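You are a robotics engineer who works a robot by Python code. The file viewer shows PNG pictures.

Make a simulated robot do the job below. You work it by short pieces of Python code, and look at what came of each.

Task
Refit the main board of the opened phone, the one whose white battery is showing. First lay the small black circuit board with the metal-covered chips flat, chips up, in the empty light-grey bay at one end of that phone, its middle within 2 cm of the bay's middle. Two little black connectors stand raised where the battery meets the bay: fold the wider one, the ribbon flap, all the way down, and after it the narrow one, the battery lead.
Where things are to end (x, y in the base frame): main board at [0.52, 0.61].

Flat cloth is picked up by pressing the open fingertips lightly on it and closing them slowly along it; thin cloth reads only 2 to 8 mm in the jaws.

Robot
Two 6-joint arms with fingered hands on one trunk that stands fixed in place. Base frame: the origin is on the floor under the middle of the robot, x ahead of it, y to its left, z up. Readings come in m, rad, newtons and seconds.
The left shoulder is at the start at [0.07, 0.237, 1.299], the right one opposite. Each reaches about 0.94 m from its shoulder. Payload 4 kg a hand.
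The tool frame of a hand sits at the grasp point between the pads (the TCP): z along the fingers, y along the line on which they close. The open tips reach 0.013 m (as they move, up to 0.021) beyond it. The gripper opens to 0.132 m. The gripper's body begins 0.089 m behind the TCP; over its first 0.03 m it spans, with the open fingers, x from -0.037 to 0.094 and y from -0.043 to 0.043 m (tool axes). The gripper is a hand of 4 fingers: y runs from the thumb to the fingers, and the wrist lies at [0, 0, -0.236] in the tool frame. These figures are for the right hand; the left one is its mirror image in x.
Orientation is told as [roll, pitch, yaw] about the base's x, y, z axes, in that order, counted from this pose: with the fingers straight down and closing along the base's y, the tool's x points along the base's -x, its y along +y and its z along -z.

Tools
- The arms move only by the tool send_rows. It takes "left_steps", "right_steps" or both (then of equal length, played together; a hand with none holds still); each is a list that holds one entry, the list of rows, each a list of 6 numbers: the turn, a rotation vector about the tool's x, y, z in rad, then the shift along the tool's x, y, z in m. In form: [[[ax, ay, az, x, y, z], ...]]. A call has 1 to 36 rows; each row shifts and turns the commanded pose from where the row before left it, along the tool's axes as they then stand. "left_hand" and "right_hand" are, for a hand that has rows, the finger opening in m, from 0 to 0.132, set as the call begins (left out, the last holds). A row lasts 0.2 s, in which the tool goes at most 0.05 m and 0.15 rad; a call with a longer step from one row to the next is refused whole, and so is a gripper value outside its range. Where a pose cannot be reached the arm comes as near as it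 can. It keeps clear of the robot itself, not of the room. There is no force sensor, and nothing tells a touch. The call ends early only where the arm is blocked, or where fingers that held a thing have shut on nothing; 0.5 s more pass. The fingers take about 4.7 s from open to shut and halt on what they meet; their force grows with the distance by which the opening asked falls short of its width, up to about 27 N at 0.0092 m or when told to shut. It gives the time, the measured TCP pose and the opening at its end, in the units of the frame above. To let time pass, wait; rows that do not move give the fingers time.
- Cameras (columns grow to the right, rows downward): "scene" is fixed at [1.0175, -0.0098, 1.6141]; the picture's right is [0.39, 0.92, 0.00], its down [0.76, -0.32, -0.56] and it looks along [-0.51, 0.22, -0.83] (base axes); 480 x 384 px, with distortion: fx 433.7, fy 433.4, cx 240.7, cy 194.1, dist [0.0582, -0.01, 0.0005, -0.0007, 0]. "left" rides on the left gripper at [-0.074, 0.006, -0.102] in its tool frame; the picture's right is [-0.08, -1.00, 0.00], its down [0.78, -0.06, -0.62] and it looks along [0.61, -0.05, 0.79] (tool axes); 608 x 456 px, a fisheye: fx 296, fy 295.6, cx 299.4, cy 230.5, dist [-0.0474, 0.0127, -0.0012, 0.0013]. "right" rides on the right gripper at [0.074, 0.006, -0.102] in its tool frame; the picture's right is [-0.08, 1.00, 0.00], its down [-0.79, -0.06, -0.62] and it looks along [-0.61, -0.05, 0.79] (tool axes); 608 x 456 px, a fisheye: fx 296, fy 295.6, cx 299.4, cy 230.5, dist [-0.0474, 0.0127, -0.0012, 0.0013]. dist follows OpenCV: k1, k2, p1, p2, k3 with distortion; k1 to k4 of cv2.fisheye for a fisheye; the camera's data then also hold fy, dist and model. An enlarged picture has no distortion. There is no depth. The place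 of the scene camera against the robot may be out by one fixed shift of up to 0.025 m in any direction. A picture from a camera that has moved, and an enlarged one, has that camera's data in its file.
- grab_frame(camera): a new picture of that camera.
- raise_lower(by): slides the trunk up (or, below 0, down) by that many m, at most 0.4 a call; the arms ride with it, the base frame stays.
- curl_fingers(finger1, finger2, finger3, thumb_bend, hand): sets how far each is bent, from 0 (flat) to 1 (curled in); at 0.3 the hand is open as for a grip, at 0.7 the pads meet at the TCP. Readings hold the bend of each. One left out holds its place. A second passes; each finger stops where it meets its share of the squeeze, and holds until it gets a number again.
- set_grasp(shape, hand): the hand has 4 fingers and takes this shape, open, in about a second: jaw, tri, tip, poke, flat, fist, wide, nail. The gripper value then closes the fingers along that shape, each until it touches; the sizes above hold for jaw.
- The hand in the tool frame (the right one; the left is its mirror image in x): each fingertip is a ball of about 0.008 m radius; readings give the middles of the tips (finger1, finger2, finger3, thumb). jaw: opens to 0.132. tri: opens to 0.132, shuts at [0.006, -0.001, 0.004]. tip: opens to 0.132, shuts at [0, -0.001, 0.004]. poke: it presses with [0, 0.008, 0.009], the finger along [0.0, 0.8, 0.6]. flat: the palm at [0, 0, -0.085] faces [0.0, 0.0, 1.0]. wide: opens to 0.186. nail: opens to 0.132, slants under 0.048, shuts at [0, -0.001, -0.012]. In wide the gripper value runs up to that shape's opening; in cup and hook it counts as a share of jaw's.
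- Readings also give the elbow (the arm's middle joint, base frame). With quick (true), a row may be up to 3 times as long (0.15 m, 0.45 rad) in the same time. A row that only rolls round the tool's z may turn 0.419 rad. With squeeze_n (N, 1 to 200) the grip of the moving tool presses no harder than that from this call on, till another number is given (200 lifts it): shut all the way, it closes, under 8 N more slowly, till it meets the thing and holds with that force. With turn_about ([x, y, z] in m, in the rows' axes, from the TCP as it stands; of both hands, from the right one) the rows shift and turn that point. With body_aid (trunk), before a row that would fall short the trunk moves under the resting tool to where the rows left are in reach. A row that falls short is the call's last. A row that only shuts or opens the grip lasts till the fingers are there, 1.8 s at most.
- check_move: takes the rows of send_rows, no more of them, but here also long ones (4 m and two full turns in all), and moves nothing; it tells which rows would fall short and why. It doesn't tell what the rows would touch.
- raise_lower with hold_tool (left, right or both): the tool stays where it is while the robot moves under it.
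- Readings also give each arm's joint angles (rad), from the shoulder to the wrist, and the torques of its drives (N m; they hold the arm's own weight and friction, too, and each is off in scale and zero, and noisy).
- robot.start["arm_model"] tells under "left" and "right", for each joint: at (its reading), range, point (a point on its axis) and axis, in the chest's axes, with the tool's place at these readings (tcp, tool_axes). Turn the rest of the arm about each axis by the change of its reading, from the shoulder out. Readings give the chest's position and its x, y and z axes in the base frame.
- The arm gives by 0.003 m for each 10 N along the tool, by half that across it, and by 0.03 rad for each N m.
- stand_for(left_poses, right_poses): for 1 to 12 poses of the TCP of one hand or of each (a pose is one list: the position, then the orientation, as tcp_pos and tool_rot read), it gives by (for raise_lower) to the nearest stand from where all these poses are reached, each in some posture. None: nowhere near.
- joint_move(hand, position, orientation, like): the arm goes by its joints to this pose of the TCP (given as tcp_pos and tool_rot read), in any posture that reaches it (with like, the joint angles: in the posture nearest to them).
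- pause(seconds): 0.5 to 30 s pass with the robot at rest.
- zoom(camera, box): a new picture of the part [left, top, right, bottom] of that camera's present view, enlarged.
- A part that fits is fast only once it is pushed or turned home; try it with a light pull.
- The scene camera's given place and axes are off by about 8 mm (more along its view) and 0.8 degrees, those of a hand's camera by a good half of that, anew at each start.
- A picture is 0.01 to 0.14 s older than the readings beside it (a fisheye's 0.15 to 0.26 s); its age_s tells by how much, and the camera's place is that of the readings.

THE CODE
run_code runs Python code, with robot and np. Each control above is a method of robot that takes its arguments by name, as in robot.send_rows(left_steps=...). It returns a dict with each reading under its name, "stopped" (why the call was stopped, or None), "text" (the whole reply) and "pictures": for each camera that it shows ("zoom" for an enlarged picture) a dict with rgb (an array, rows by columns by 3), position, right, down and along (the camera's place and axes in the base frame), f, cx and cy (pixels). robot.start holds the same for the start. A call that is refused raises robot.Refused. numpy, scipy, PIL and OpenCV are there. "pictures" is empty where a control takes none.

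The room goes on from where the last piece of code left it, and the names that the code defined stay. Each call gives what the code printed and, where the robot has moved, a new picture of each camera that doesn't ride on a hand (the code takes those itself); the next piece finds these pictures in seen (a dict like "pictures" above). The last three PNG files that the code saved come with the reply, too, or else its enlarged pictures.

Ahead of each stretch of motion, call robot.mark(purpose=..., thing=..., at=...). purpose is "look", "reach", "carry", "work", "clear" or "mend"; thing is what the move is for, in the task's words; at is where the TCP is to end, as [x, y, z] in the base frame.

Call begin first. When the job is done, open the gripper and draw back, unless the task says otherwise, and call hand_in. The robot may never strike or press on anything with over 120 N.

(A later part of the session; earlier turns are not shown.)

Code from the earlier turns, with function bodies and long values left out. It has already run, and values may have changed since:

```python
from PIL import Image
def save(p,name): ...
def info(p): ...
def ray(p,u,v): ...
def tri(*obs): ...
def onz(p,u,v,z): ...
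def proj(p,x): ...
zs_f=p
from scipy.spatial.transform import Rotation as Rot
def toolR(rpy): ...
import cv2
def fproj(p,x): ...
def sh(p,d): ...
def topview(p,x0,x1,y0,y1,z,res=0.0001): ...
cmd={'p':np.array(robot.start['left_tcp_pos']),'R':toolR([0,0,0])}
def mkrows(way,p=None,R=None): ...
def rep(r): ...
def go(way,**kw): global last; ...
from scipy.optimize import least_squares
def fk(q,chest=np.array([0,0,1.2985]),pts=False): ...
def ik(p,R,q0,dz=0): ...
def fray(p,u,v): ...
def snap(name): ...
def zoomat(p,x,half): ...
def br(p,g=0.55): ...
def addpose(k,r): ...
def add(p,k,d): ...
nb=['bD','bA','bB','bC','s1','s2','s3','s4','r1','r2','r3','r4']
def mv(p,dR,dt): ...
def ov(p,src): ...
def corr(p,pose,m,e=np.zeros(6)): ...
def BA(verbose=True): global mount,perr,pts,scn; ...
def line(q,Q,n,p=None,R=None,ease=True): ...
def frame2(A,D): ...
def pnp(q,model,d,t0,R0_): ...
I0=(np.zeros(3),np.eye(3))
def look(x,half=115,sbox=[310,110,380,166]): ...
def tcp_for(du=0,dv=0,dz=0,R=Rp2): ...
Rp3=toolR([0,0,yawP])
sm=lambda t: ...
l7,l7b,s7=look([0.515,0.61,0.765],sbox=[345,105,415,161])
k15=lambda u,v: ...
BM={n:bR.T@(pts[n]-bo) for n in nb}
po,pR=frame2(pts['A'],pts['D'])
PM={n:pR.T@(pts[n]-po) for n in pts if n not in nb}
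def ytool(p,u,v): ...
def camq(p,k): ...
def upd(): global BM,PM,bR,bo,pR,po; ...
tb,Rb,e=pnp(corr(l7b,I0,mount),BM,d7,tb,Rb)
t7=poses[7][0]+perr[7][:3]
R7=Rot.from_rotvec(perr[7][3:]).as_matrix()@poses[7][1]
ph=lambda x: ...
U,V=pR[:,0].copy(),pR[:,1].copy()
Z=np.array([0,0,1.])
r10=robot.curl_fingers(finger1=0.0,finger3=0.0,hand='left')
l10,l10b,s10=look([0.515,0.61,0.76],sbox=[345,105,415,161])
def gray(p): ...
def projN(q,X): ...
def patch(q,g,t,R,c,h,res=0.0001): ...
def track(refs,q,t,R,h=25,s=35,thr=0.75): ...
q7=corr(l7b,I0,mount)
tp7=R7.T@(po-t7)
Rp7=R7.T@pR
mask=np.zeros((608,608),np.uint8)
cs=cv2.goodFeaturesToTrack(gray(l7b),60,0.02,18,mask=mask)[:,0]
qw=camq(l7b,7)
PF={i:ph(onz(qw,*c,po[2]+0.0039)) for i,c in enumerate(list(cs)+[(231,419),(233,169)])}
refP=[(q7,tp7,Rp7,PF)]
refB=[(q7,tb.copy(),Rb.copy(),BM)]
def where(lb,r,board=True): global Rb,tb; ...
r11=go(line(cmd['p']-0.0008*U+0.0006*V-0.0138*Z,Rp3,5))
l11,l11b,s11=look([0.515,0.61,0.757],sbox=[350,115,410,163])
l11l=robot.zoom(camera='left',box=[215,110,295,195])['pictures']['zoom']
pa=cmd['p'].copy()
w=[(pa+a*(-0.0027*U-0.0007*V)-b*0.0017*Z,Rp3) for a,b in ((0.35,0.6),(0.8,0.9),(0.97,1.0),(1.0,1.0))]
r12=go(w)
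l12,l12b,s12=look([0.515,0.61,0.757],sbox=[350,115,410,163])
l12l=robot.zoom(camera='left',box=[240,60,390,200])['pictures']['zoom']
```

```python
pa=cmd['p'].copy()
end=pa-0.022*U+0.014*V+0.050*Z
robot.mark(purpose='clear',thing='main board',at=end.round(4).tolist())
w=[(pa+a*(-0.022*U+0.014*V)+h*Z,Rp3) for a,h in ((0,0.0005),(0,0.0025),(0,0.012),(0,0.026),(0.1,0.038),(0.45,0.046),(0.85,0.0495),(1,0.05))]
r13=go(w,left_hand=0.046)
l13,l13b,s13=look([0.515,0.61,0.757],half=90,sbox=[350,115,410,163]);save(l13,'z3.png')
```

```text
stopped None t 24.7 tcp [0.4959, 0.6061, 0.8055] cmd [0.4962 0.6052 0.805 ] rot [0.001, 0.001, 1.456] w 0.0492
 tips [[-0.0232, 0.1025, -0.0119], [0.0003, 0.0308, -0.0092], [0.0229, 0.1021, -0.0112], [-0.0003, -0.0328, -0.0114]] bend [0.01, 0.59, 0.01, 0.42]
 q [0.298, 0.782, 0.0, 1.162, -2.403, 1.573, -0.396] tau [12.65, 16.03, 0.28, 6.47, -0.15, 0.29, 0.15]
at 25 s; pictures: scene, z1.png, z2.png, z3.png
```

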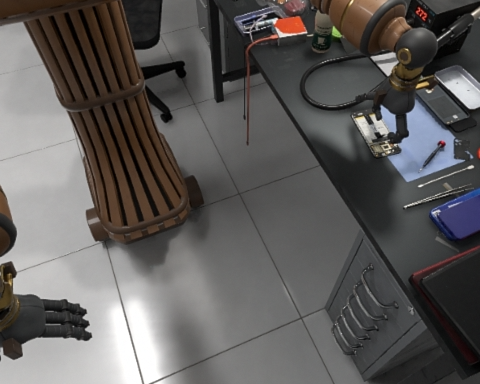

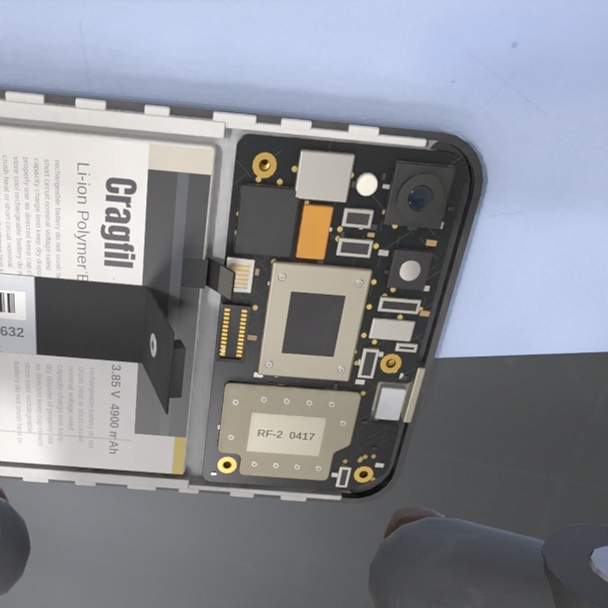

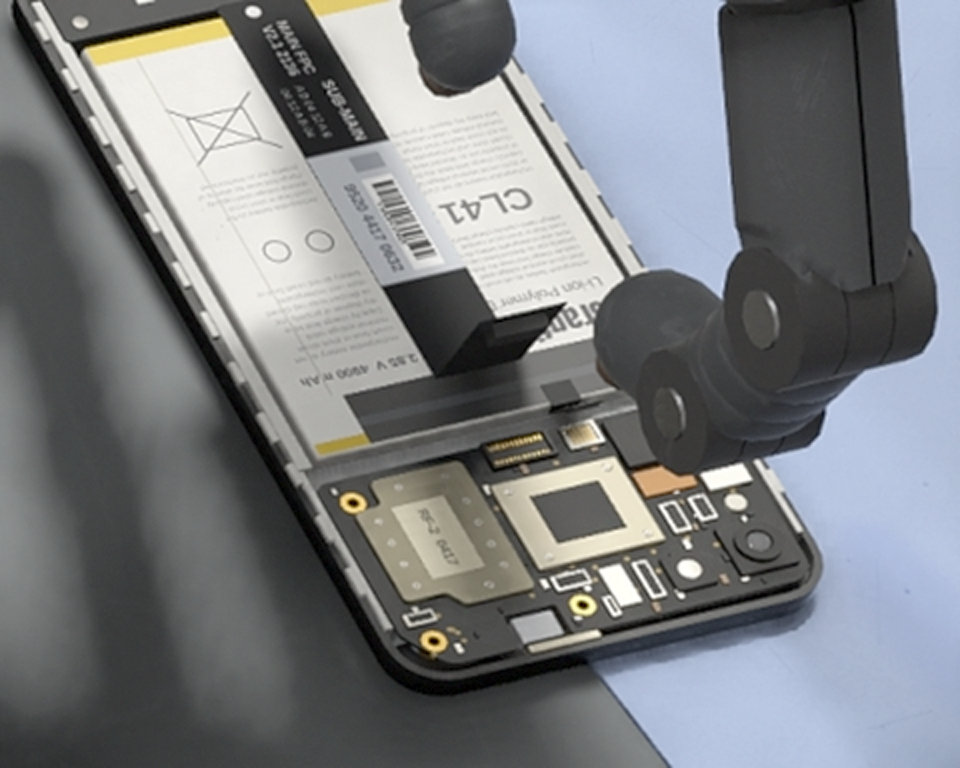

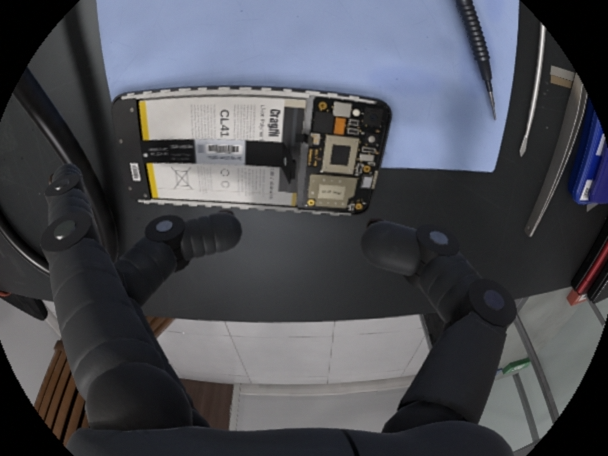

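```python
def where2(lb,r):
    global tb,Rb
    tp,Rp_=where(lb,r,False);q=corr(lb,I0,mount)
    tb,Rb,n,e=track(refB,q,tp+Rp_@[0,0,0.001],Rp_,thr=0.7);print('board',n,e)
    for n in nb[:4]: print(n,Rp_.T@(tb+Rb@BM[n]-tp)-PM[n[1]])
    return tp,Rp_
tp,Rp_=where2(l13b,r13)
q=corr(l13b,I0,mount);print({n:proj(q,tp+Rp_@PM[n]) for n in ('ft+','ft-','lt+','lt-','dot')})
robot.mark(purpose='reach',thing='ribbon flap',at=(po+pR@[-0.021,0.027,0.025]).round(4).tolist())
r14=robot.set_grasp(shape='poke',hand='left');rep(r14)
l14,l14b,s14=look([0.50,0.61,0.775],half=110,sbox=[345,95,415,151]);save(l14,'z3.png')
```

```text
phone 36 0.06471745658711825 TCP in phone [-0.008   0.021   0.0518] by cmd [-0.0091  0.0207  0.0522] by reading [-0.0095  0.0215  0.0527]
board 11 0.14524345185614607
bD [-0.0001 -0.0003  0.0018]
bA [ 0.0001 -0.0003  0.0018]
bB [ 0.0001 -0.0003  0.002 ]
bC [-0.     -0.0002  0.0017]
{'ft+': array([172.9545, 331.1784]), 'ft-': array([167.8938, 412.9324]), 'lt+': array([234.4995, 270.8234]), 'lt-': array([232.1023, 298.9261]), 'dot': array([153.4314, 343.4026])}
stopped None t 26.3 tcp [0.4958, 0.606, 0.8055] cmd [0.4962 0.6052 0.805 ] rot [0.001, 0.001, 1.456] w 0.0002
 tips [[-0.023, 0.0099, -0.0325], [0.0005, 0.0128, -0.0307], [0.0224, 0.0092, -0.0304], [-0.0002, 0.0006, 0.0028]] bend [0.81, 0.79, 0.8, 0.87]
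 q [0.298, 0.782, 0.0, 1.162, -2.405, 1.573, -0.396] tau [12.81, 16.0, 0.19, 6.58, -0.13, 0.08, 0.11]
at 26 s; pictures: scene, z1.png, z2.png, z3.png
```

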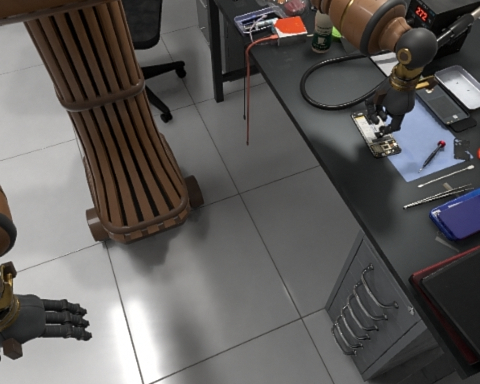

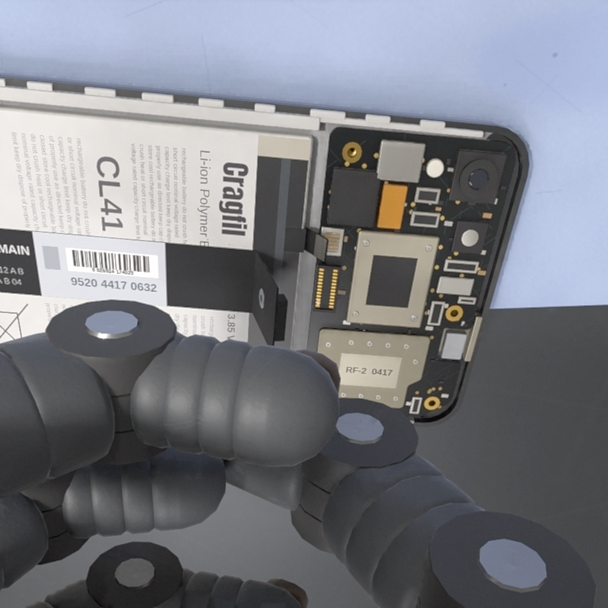

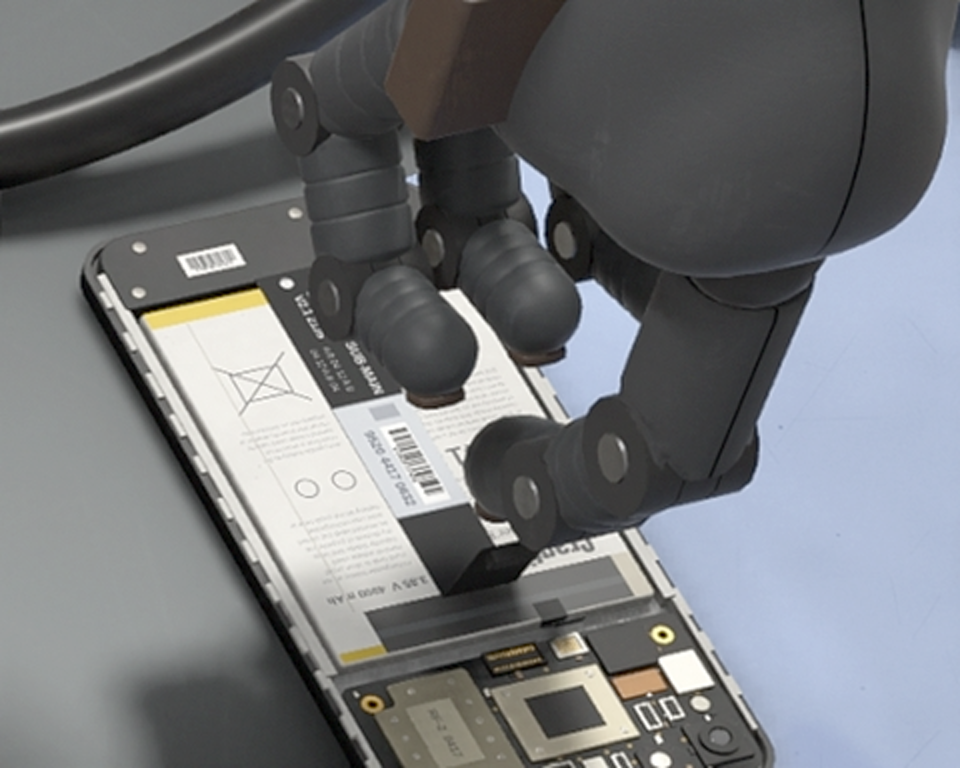

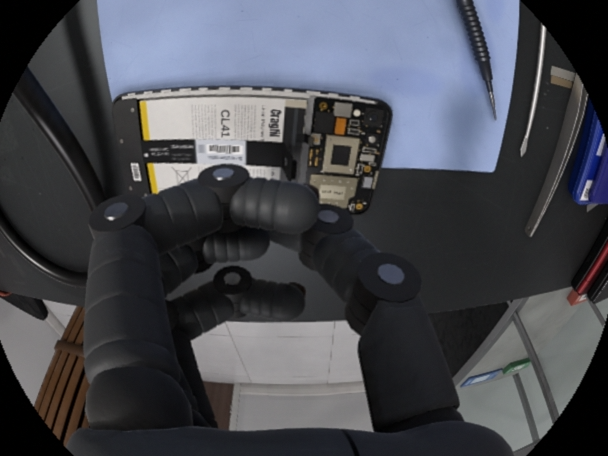

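```python
from scipy.interpolate import CubicSpline
def curve(wp,n,R):
    Pn=np.array([cmd['p']]+[po+pR@np.array(x) for x in wp]);s=np.r_[0,np.cumsum(np.linalg.norm(np.diff(Pn,axis=0),axis=1))]
    c=CubicSpline(s/s[-1],Pn,bc_type='natural');return [(c(sm(i/n)),R) for i in range(1,n+1)]
wp=[(-0.022,0.0245,0.047),(-0.031,0.027,0.038),(-0.029,0.027,0.031),(-0.018,0.027,0.0296),(-0.010,0.027,0.028),(-0.004,0.027,0.025),(0.0,0.027,0.0213),(0.0012,0.027,0.0178)]
w=curve(wp,20,Rp3)
robot.mark(purpose='work',thing='ribbon flap',at=w[-1][0].round(4).tolist())
r15=go(w)
l15,l15b,s15=look([0.505,0.615,0.757],half=110,sbox=[355,118,405,158])
try: _=where(l15b,r15,False)
except Exception as e: print(e)
```

```text
stopped None t 30.5 tcp [0.5084, 0.6097, 0.7714] cmd [0.5071 0.6103 0.7706] rot [0.001, -0.001, 1.456] w 0.0002
 tips [[-0.023, 0.0112, -0.0332], [0.0004, 0.0127, -0.0327], [0.0231, 0.011, -0.0328], [0.0003, 0.0009, 0.0028]] bend [0.81, 0.8, 0.8, 0.35]
 q [0.377, 0.714, 0.0, 0.997, -2.485, 1.497, -0.478] tau [11.61, 13.8, -0.69, 5.4, -0.11, 0.21, 0.17]
phone 24 0.04057876354158907 TCP in phone [0.002 0.028 0.019] by cmd [0.0012 0.027  0.0178] by reading [0.0025 0.0266 0.0186]
at 31 s; pictures: scene, z1.png, z2.png
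```

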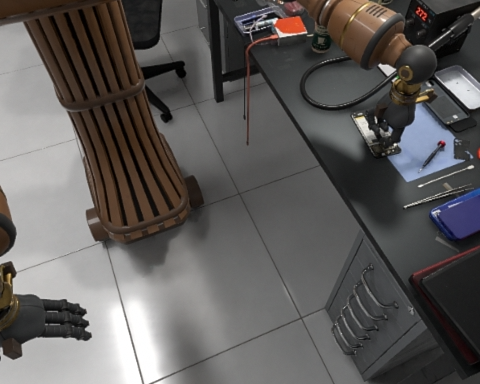

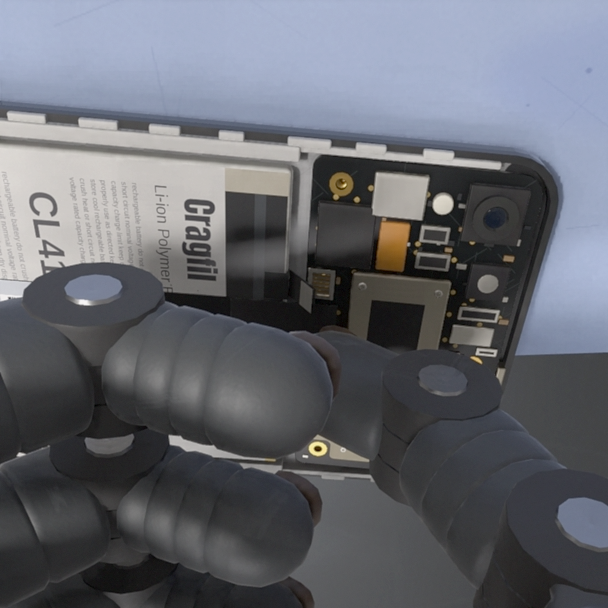

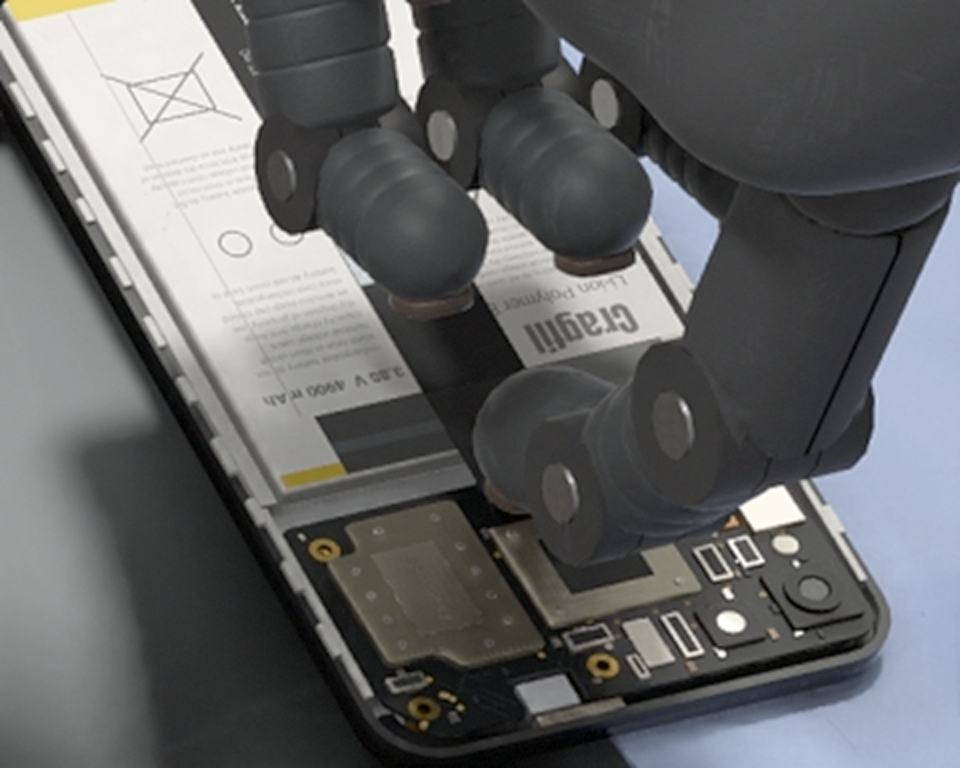

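```python
w=curve([(0.0006,0.028,0.025),(-0.002,0.035,0.030),(-0.005,0.0435,0.028)],7,Rp3)
robot.mark(purpose='reach',thing='battery lead',at=w[-1][0].round(4).tolist())
r16=go(w)
l16,l16b,s16=look([0.505,0.615,0.757],half=110,sbox=[362,126,398,155])
try: _=where(l16b,r16,False)
except Exception as e: print(e)
def flapov(s,name):
    q=camq(s,'s');im=cv2.resize(br(s,.55),None,fx=2,fy=2,interpolation=cv2.INTER_CUBIC)
    for (u0,z0,L,vs) in ((-0.0191,0.0042,0.0198,(0.0227,0.0377)),(-0.0081,0.0027,0.0076,(0.0383,0.0434))):
      for a,col in ((0,(255,0,0)),(10,(0,255,0)),(20,(0,128,255))):
        for v in vs:
            x=proj(q,po+pR@[u0+L*np.cos(np.radians(a)),v,z0+L*np.sin(np.radians(a))])*2+.5;cv2.circle(im,tuple(int(round(c)) for c in x),2,col,-1)
    for n in 'ABCD':
        x=proj(q,po+pR@(PM[n]+[0,-0.0003,0.0018]))*2+.5;cv2.circle(im,tuple(int(round(c)) for c in x),2,(255,0,0),-1)
    Image.fromarray(im).save(name)
flapov(s16,'z2.png')
```

```text
stopped None t 32.7 tcp [0.5032, 0.6278, 0.7803] cmd [0.5029 0.6274 0.7808] rot [0.001, 0.001, 1.456] w 0.0002
 tips [[-0.023, 0.0112, -0.0332], [0.0004, 0.0127, -0.0327], [0.0231, 0.011, -0.0328], [-0.0009, -0.0007, 0.0038]] bend [0.81, 0.8, 0.8, 0.34]
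 q [0.384, 0.745, 0.0, 0.976, -2.459, 1.499, -0.504] tau [13.78, 15.22, 0.12, 6.55, -0.22, 0.1, 0.09]
phone 12 0.04333719565516958 TCP in phone [-0.0044  0.0439  0.027 ] by cmd [-0.005   0.0435  0.028 ] by reading [-0.0048  0.0439  0.0275]
at 33 s; pictures: scene, z1.png, z2.png
```

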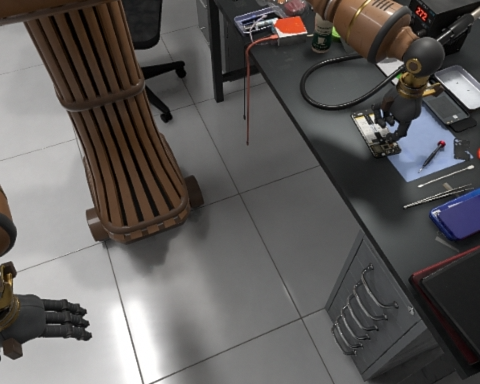

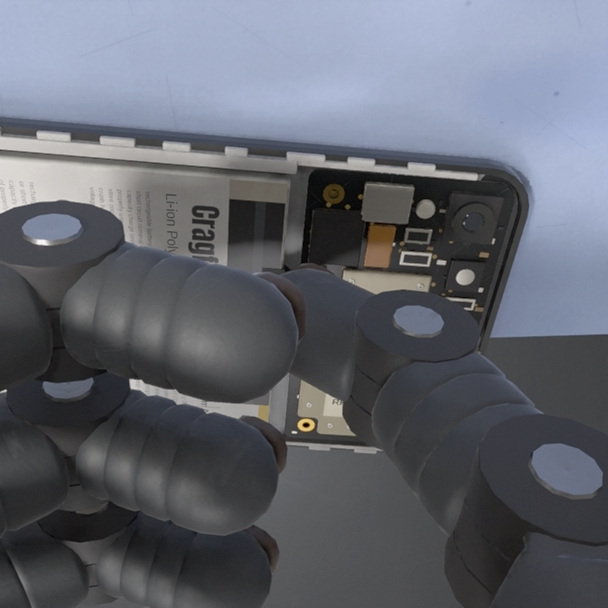

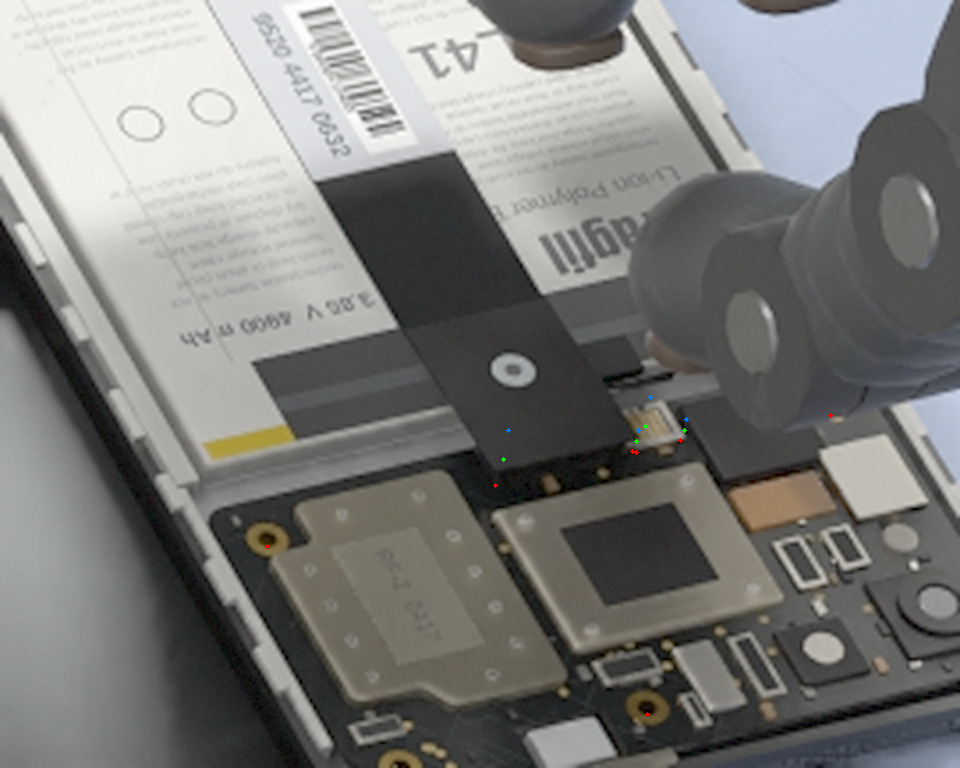

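```python
q=camq(s16,'s')
for n in ('lab-','lab+','fb-','fb+','yel','lt+','lt-','lb-'): print(n,proj(q,pts[n])*2+.5)
def rewarp(a,b,k=2):
    sc=b['f']/a['f']*k;A=np.array([[sc,0,(b['cx']*k+(k-1)/2)-sc*a['cx']],[0,sc,(b['cy']*k+(k-1)/2)-sc*a['cy']]])
    return cv2.warpAffine(br(a,.45),A,(480*k,384*k),flags=cv2.INTER_CUBIC)
crop=lambda im:im[400:1120,600:1440]
ims=[crop(rewarp(s,s16,4)) for s in (s15,s16)]
Image.fromarray(np.hstack(ims)).save('z1.png')
a=cv2.cvtColor(rewarp(zs_f,s16),cv2.COLOR_RGB2GRAY);b=cv2.cvtColor(rewarp(s16,s16),cv2.COLOR_RGB2GRAY)
Image.fromarray(np.dstack([a,b,b])).save('z2.png')
```

```text
lab- [318.2732 185.8635]
lab+ [452.001  155.2203]
fb- [405.5746 335.8471]
fb+ [542.4268 296.6006]
yel [299.762  451.3201]
lt+ [682.5875 377.2478]
lt- [636.7787 388.1275]
lb- [596.0352 393.0612]
at 33 s; pictures: z1.png, z2.png
```

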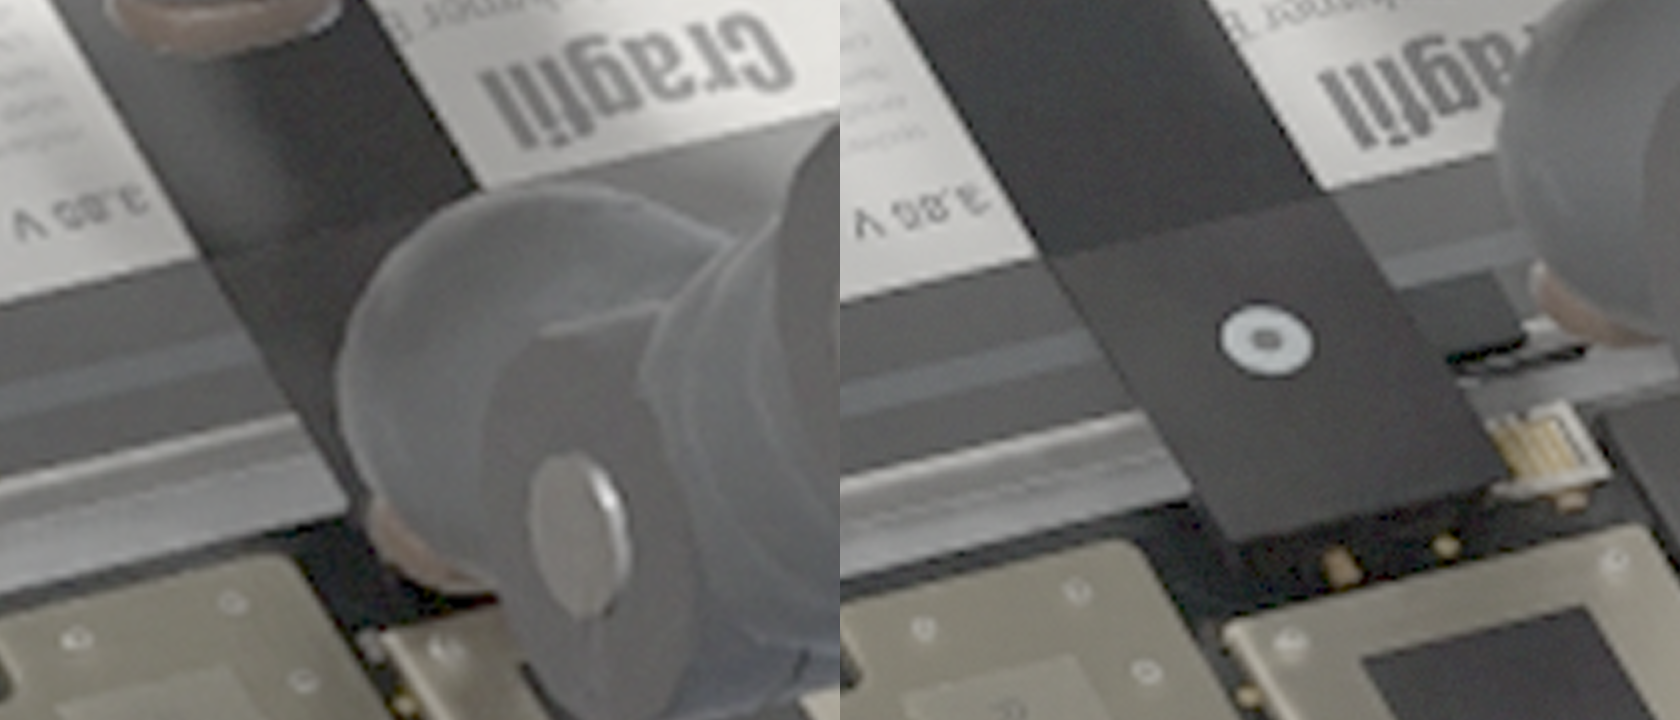

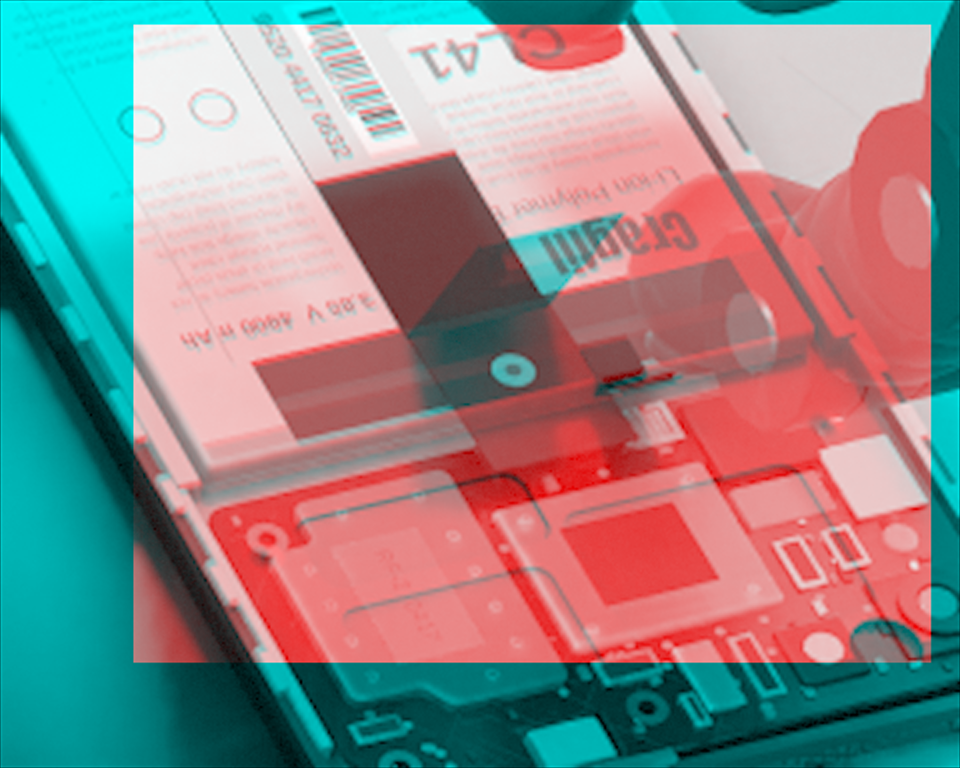

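```python
w=curve([(-0.0032,0.0435,0.0235),(-0.0005,0.0435,0.0195),(0.0004,0.0435,0.0156)],8,Rp3)
robot.mark(purpose='work',thing='battery lead',at=w[-1][0].round(4).tolist())
r17=go(w)
l17,l17b,s17=look([0.505,0.622,0.757],half=110,sbox=[362,126,398,155])
try: _=where(l17b,r17,False)
except Exception as e: print(e)
l17l=zoomat(l17,[0.506,0.628,0.757],35);Image.fromarray(br(l17l,.45)).save('z3.png')
```

```text
stopped None t 34.3 tcp [0.5085, 0.6265, 0.7719] cmd [0.5083 0.6268 0.7684] rot [-0.001, -0.001, 1.456] w 0.0002
 tips [[-0.023, 0.0112, -0.0332], [0.0004, 0.0127, -0.0327], [0.0231, 0.011, -0.0328], [0.0004, 0.0011, 0.0031]] bend [0.81, 0.8, 0.8, 0.34]
 q [0.421, 0.719, 0.0, 0.913, -2.494, 1.473, -0.531] tau [12.36, 13.59, -0.01, 6.41, -0.19, 0.13, 0.11]
phone 5 0.07099775103714023 TCP in phone [0.0016 0.0448 0.0175] by cmd [0.0004 0.0435 0.0156] by reading [0.0006 0.0433 0.0191]
at 34 s; pictures: scene, z1.png, z2.png, z3.png
```

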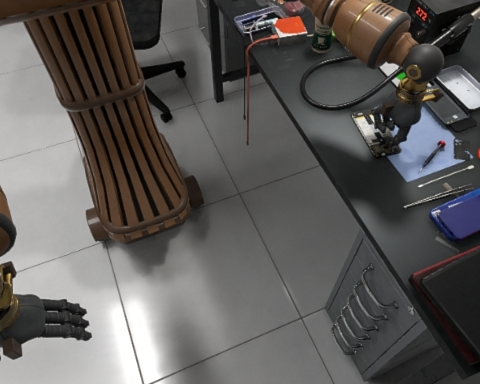

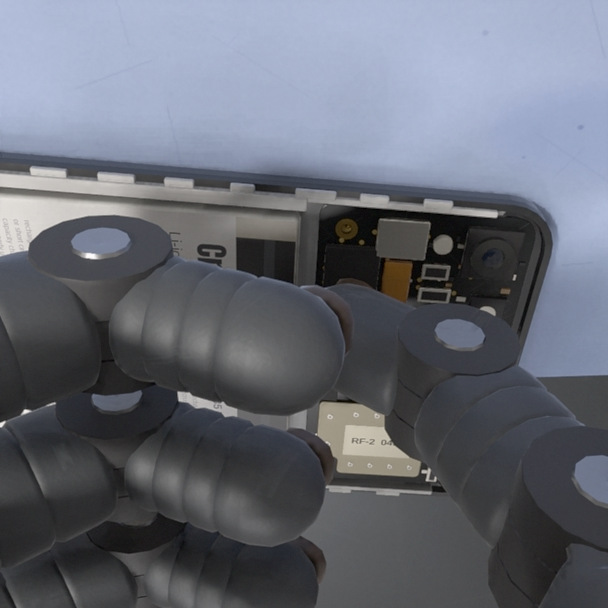

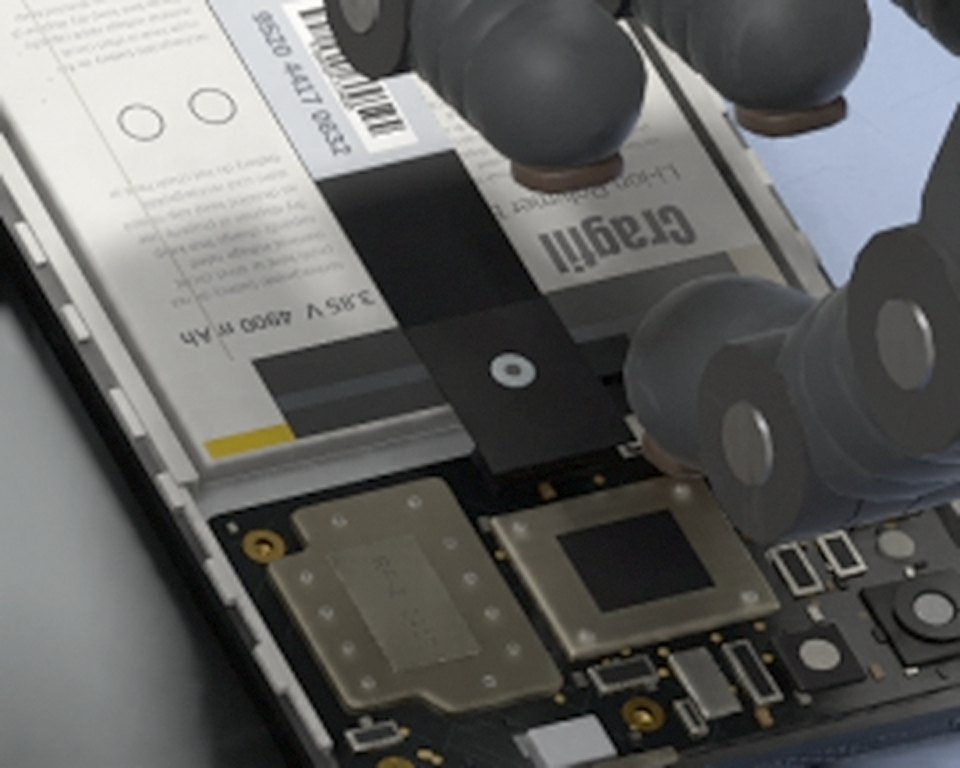

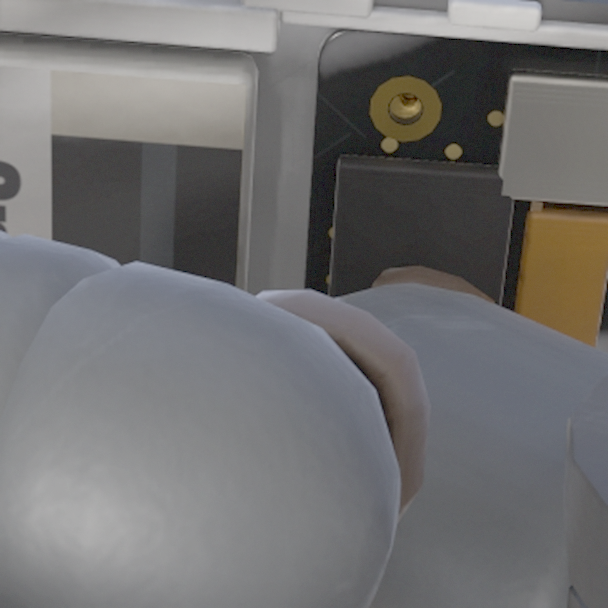

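```python
def board_state(lb,r,s,tp=None,Rp_=None):
    if tp is None: tp,Rp_=where(lb,r,False)
    q=corr(lb,I0,mount);qh=mv(q,Rp_.T,np.zeros(3));qh['position']=Rp_.T@(q['position']-tp)
    qs=camq(s,'s');qs2=mv(qs,pR.T,np.zeros(3));qs2['position']=ph(qs['position']);return qh,qs2
h2=lambda u,v:((u-.5)/2,(v-.5)/2)
qh,qs=board_state(l16b,r16,s16)
print(tri((qh,425,209),(qs,*h2(900,538))));print(onz(qh,333.5,195,0.0018))
qh,qs=board_state(l17b,r17,s17)
print(tri((qh,442,244),(qs,*h2(896,544))));print(onz(qh,346,229,0.0018))
print(tri((qh,409,469),(qs,*h2(489,681))),BM['r1'])
for d in np.eye(3): print(d,(proj(qs,np.array([0.015,0.03,0.002])+0.001*d)-proj(qs,[0.015,0.03,0.002]))*2)
l17w=zoomat(l17,[0.52,0.63,0.757],75);Image.fromarray(br(l17w,.5)).save('z1.png')
```

```text
phone 12 0.04333719565516958 TCP in phone [-0.0044  0.0439  0.027 ] by cmd [0.0004 0.0435 0.0156] by reading [-0.0048  0.0439  0.0275]
(array([0.0171, 0.058 , 0.0031]), [np.float64(0.0002334886866173219), np.float64(0.0002334886866173147)])
[-0.0001  0.0589  0.0018]
phone 5 0.07099775103714023 TCP in phone [0.0016 0.0448 0.0175] by cmd [0.0004 0.0435 0.0156] by reading [0.0006 0.0433 0.0191]
(array([0.0169, 0.0576, 0.0024]), [np.float64(5.254992051118482e-05), np.float64(5.25499205110817e-05)])
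[-0.0003  0.0592  0.0018]
(array([0.0212, 0.0068, 0.0101]), [np.float64(0.005183086589469711), np.float64(0.00518308658946979)]) [0.0192 0.0016 0.0013]
[1. 0. 0.] [4.6613 7.74  ]
[0. 1. 0.] [ 9.4867 -2.2259]
[0. 0. 1.] [ 2.811  -6.6497]
at 34 s; pictures: z1.png
```

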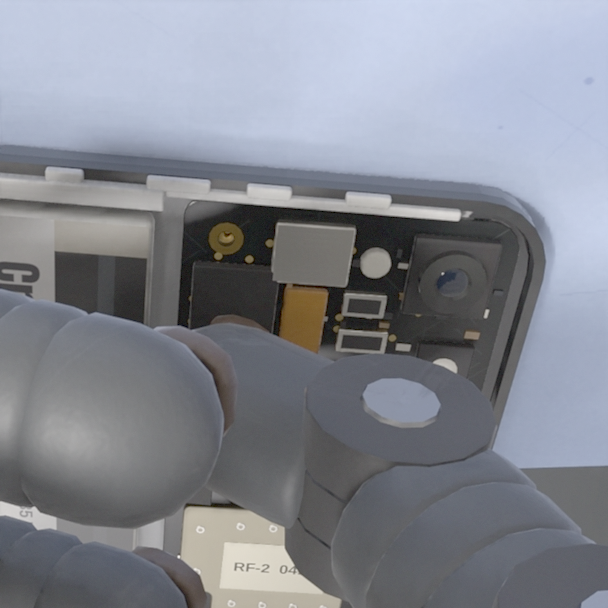

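```python
w=curve([(0.0002,0.043,0.026),(-0.003,0.036,0.042),(-0.009,0.021,0.056)],8,Rp3)
robot.mark(purpose='clear',thing='battery lead',at=w[-1][0].round(4).tolist())
r18=go(w)
l18,l18b,s18=look([0.51,0.615,0.757],half=90,sbox=[362,126,398,155])
tp,Rp_=where2(l18b,r18)
l18l=zoomat(l18,[0.503,0.621,0.757],28);Image.fromarray(br(l18l,.45)).save('z3.png')
```

```text
stopped None t 36.3 tcp [0.4958, 0.6047, 0.8093] cmd [0.4963 0.6055 0.8088] rot [0.001, -0.001, 1.456] w 0.0002
 tips [[-0.023, 0.0112, -0.0332], [0.0004, 0.0127, -0.0327], [0.0231, 0.011, -0.0328], [-0.0003, -0.0003, 0.0043]] bend [0.81, 0.8, 0.8, 0.34]
 q [0.297, 0.787, 0.0, 1.173, -2.398, 1.58, -0.391] tau [12.51, 16.92, -0.23, 6.94, -0.12, 0.2, 0.18]
phone 46 0.06825625418316861 TCP in phone [-0.0085  0.022   0.055 ] by cmd [-0.009  0.021  0.056] by reading [-0.0094  0.0201  0.0565]
board 9 0.2655666794362048
bD [-0.0001 -0.0004  0.0007]
bA [ 0.     -0.0004  0.0002]
bB [ 0.     -0.0004  0.0006]
bC [-0.0001 -0.0003  0.0005]
at 36 s; pictures: scene, z1.png, z2.png, z3.png
```

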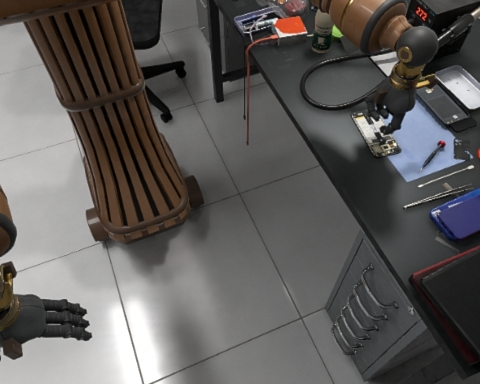

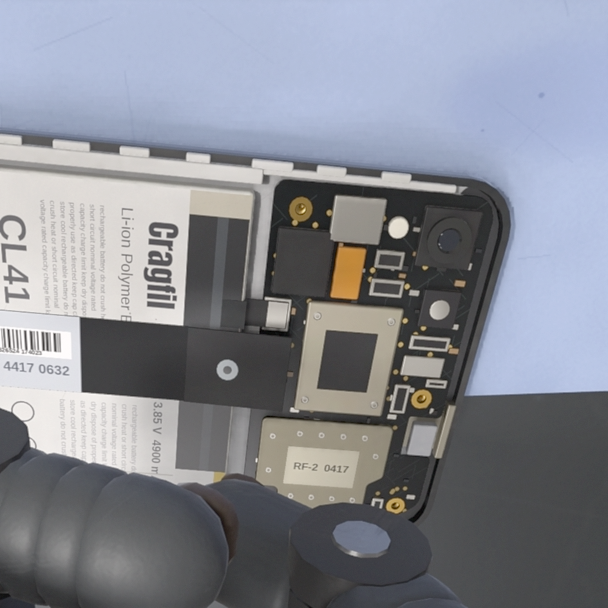

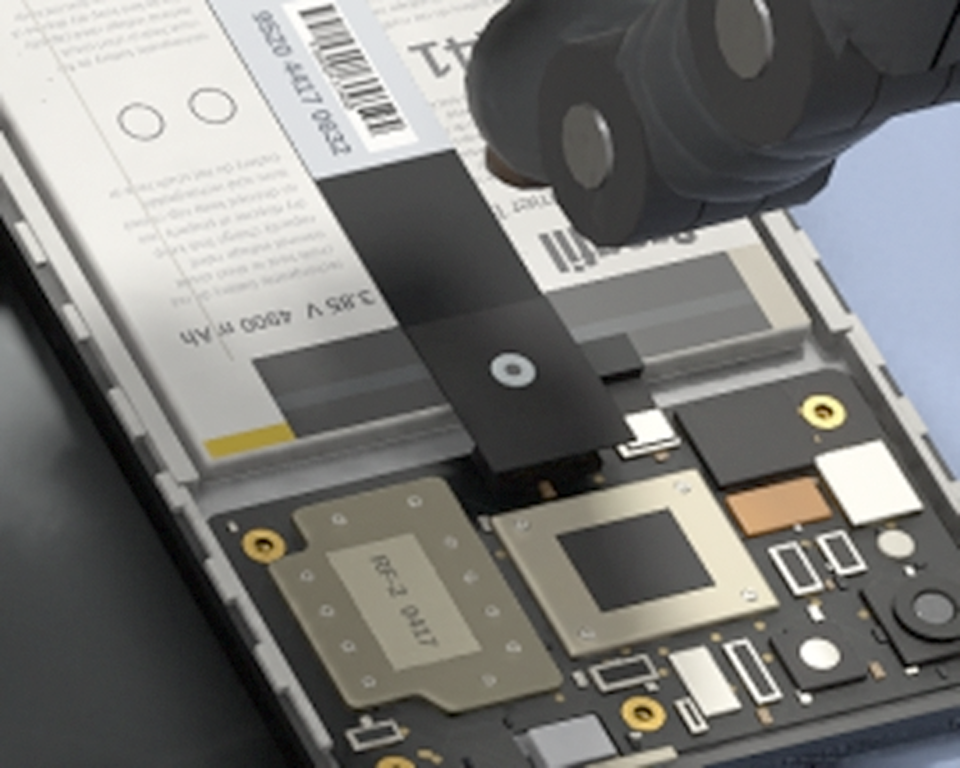

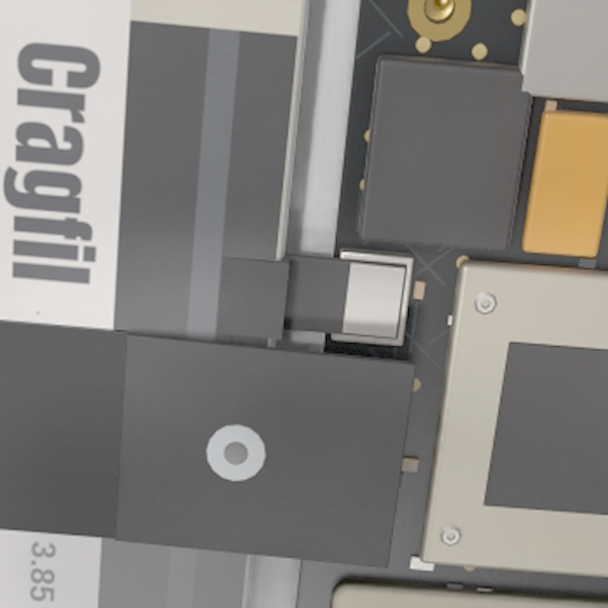

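```python
qh,qs=board_state(l18l,r18,s18,tp,Rp_)
T={}
for n,a,b in [('h+',(127,333),(545,295)),('h-',(116,540),(405,329)),('t+',(414,362),(634,440)),('t-',(389,566),(496,472)),('dot',(235.5,452.5),(513,369.5)),('lt+',(403,266),(673,436)),('lt-',(398,337),(637,445)),('lp+',(350,263),(659,408)),('lp-',(343,332),(622,417)),('s3',(485,302),(683,488)),('s2',(451,535),(520,525)),('D',(439,9),(822,412)),('beige',(132,21),(726,251)),('beige2',(297,37),(773,328))]:
    T[n],e=tri((qh,*a),(qs,*h2(*b)));print(n,T[n],round(e[0],5))
for a,b in (('h+','t+'),('h-','t-'),('lp+','lt+'),('lp-','lt-'),('beige','beige2')):
    d=T[b]-T[a];print(a,np.degrees(np.arctan2(d[2],d[0])),np.linalg.norm(d))
s18z=robot.zoom(camera='scene',box=[375,135,391,148])['pictures']['zoom']
Image.fromarray(cv2.resize(br(s18z,.45),None,fx=2,fy=2,interpolation=cv2.INTER_CUBIC)).save('z1.png')
g=robot.grab_frame(camera='right')['pictures']['right'];print(fproj(g,[0.5,0.62,0.757]))
```

```text
h+ [-0.019   0.0377  0.0049] 0.00044
h- [-0.0189  0.0227  0.0049] 0.00033
t+ [0.0005 0.0376 0.0054] 0.00043
t- [0.0007 0.0227 0.0057] 0.00035
dot [-0.0109  0.0302  0.0054] 0.00032
lt+ [-0.0008  0.0431  0.0028] 0.0004
lt- [-0.0004  0.0387  0.0035] 0.00017
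lp+ [-0.0043  0.0432  0.003 ] 0.00029
lp- [-0.0041  0.0388  0.0035] 7e-05
s3 [0.0052 0.0411 0.0026] 0.00026
s2 [0.0052 0.024  0.0026] 0.00036
D [-0.0004  0.0591  0.0017] 0.00034
beige [-0.0196  0.0575  0.0046] 0.00034
beige2 [-0.0093  0.0574  0.0047] 0.00036
h+ 1.3903843354198353 0.019521636085481693
h- 2.458928569348036 0.01961674531444811
lp+ -4.293128168128481 0.003519888195742733
lp- -0.5817171756304373 0.0036967805478015196
beige 0.2906727700602786 0.0103199544994121
[729.6784  97.2835]
at 36 s; pictures: z1.png
```

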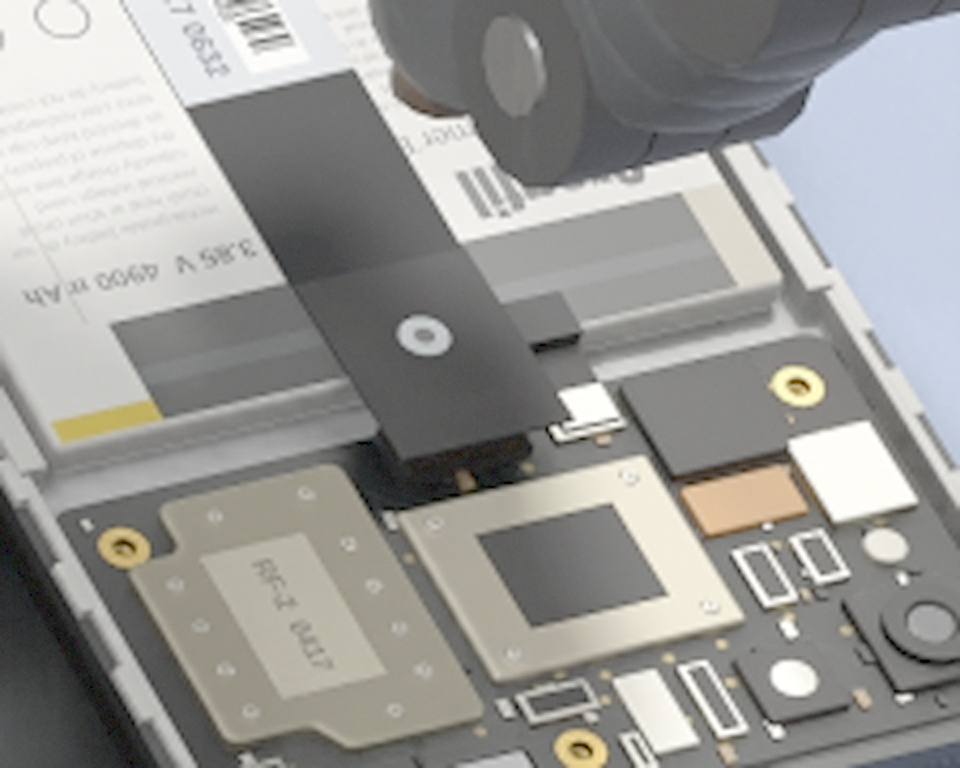

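```python
w=curve([(-0.002,0.0255,0.036),(0.0008,0.027,0.024),(0.001,0.027,0.0172)],8,Rp3)
robot.mark(purpose='work',thing='ribbon flap',at=w[-1][0].round(4).tolist())
r19=go(w)
s19=robot.zoom(camera='scene',box=[362,126,398,155])['pictures']['zoom']
w=curve([(0.001,0.027,0.032),(-0.002,0.020,0.07),(-0.012,-0.015,0.15)],10,Rp3)
robot.mark(purpose='clear',thing='ribbon flap',at=w[-1][0].round(4).tolist())
r20=go(w)
l20=snap('');l20b=zoomat(l20,[0.51,0.615,0.757],50);Image.fromarray(br(l20b,.6)).save('z1.png')
s20=robot.zoom(camera='scene',box=[362,126,398,155])['pictures']['zoom']
crop2=lambda im:im[540:1120,720:1400]
Image.fromarray(np.hstack([crop2(rewarp(s,s18,4)) for s in (s18,s20)])).save('z2.png')
s20w=robot.zoom(camera='scene',box=[270,0,480,190])['pictures']['zoom'];save(s20w,'z3.png')
```

```text
stopped None t 38.1 tcp [0.5086, 0.6106, 0.7712] cmd [0.5069 0.6103 0.77  ] rot [-0.001, -0.001, 1.456] w 0.0002
 tips [[-0.023, 0.0112, -0.0332], [0.0004, 0.0127, -0.0327], [0.0231, 0.011, -0.0328], [-0.0002, 0.0009, 0.0032]] bend [0.81, 0.8, 0.8, 0.34]
 q [0.379, 0.712, 0.0, 0.993, -2.487, 1.496, -0.48] tau [11.59, 13.62, -0.03, 4.98, -0.13, 0.16, 0.09]
stopped None t 40.4 tcp [0.4889, 0.5698, 0.9028] cmd [0.4891 0.5701 0.9028] rot [0.001, -0.001, 1.458] w 0.0002
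 tips [[-0.023, 0.0112, -0.0332], [0.0004, 0.0127, -0.0327], [0.0231, 0.011, -0.0328], [-0.0005, 0.0001, 0.0048]] bend [0.81, 0.8, 0.8, 0.34]
 q [0.243, 0.916, 0.0, 1.484, -2.241, 1.761, -0.183] tau [12.01, 16.88, 0.23, 4.89, -0.08, 0.22, 0.16]
at 40 s; pictures: scene, z1.png, z2.png, z3.png
```

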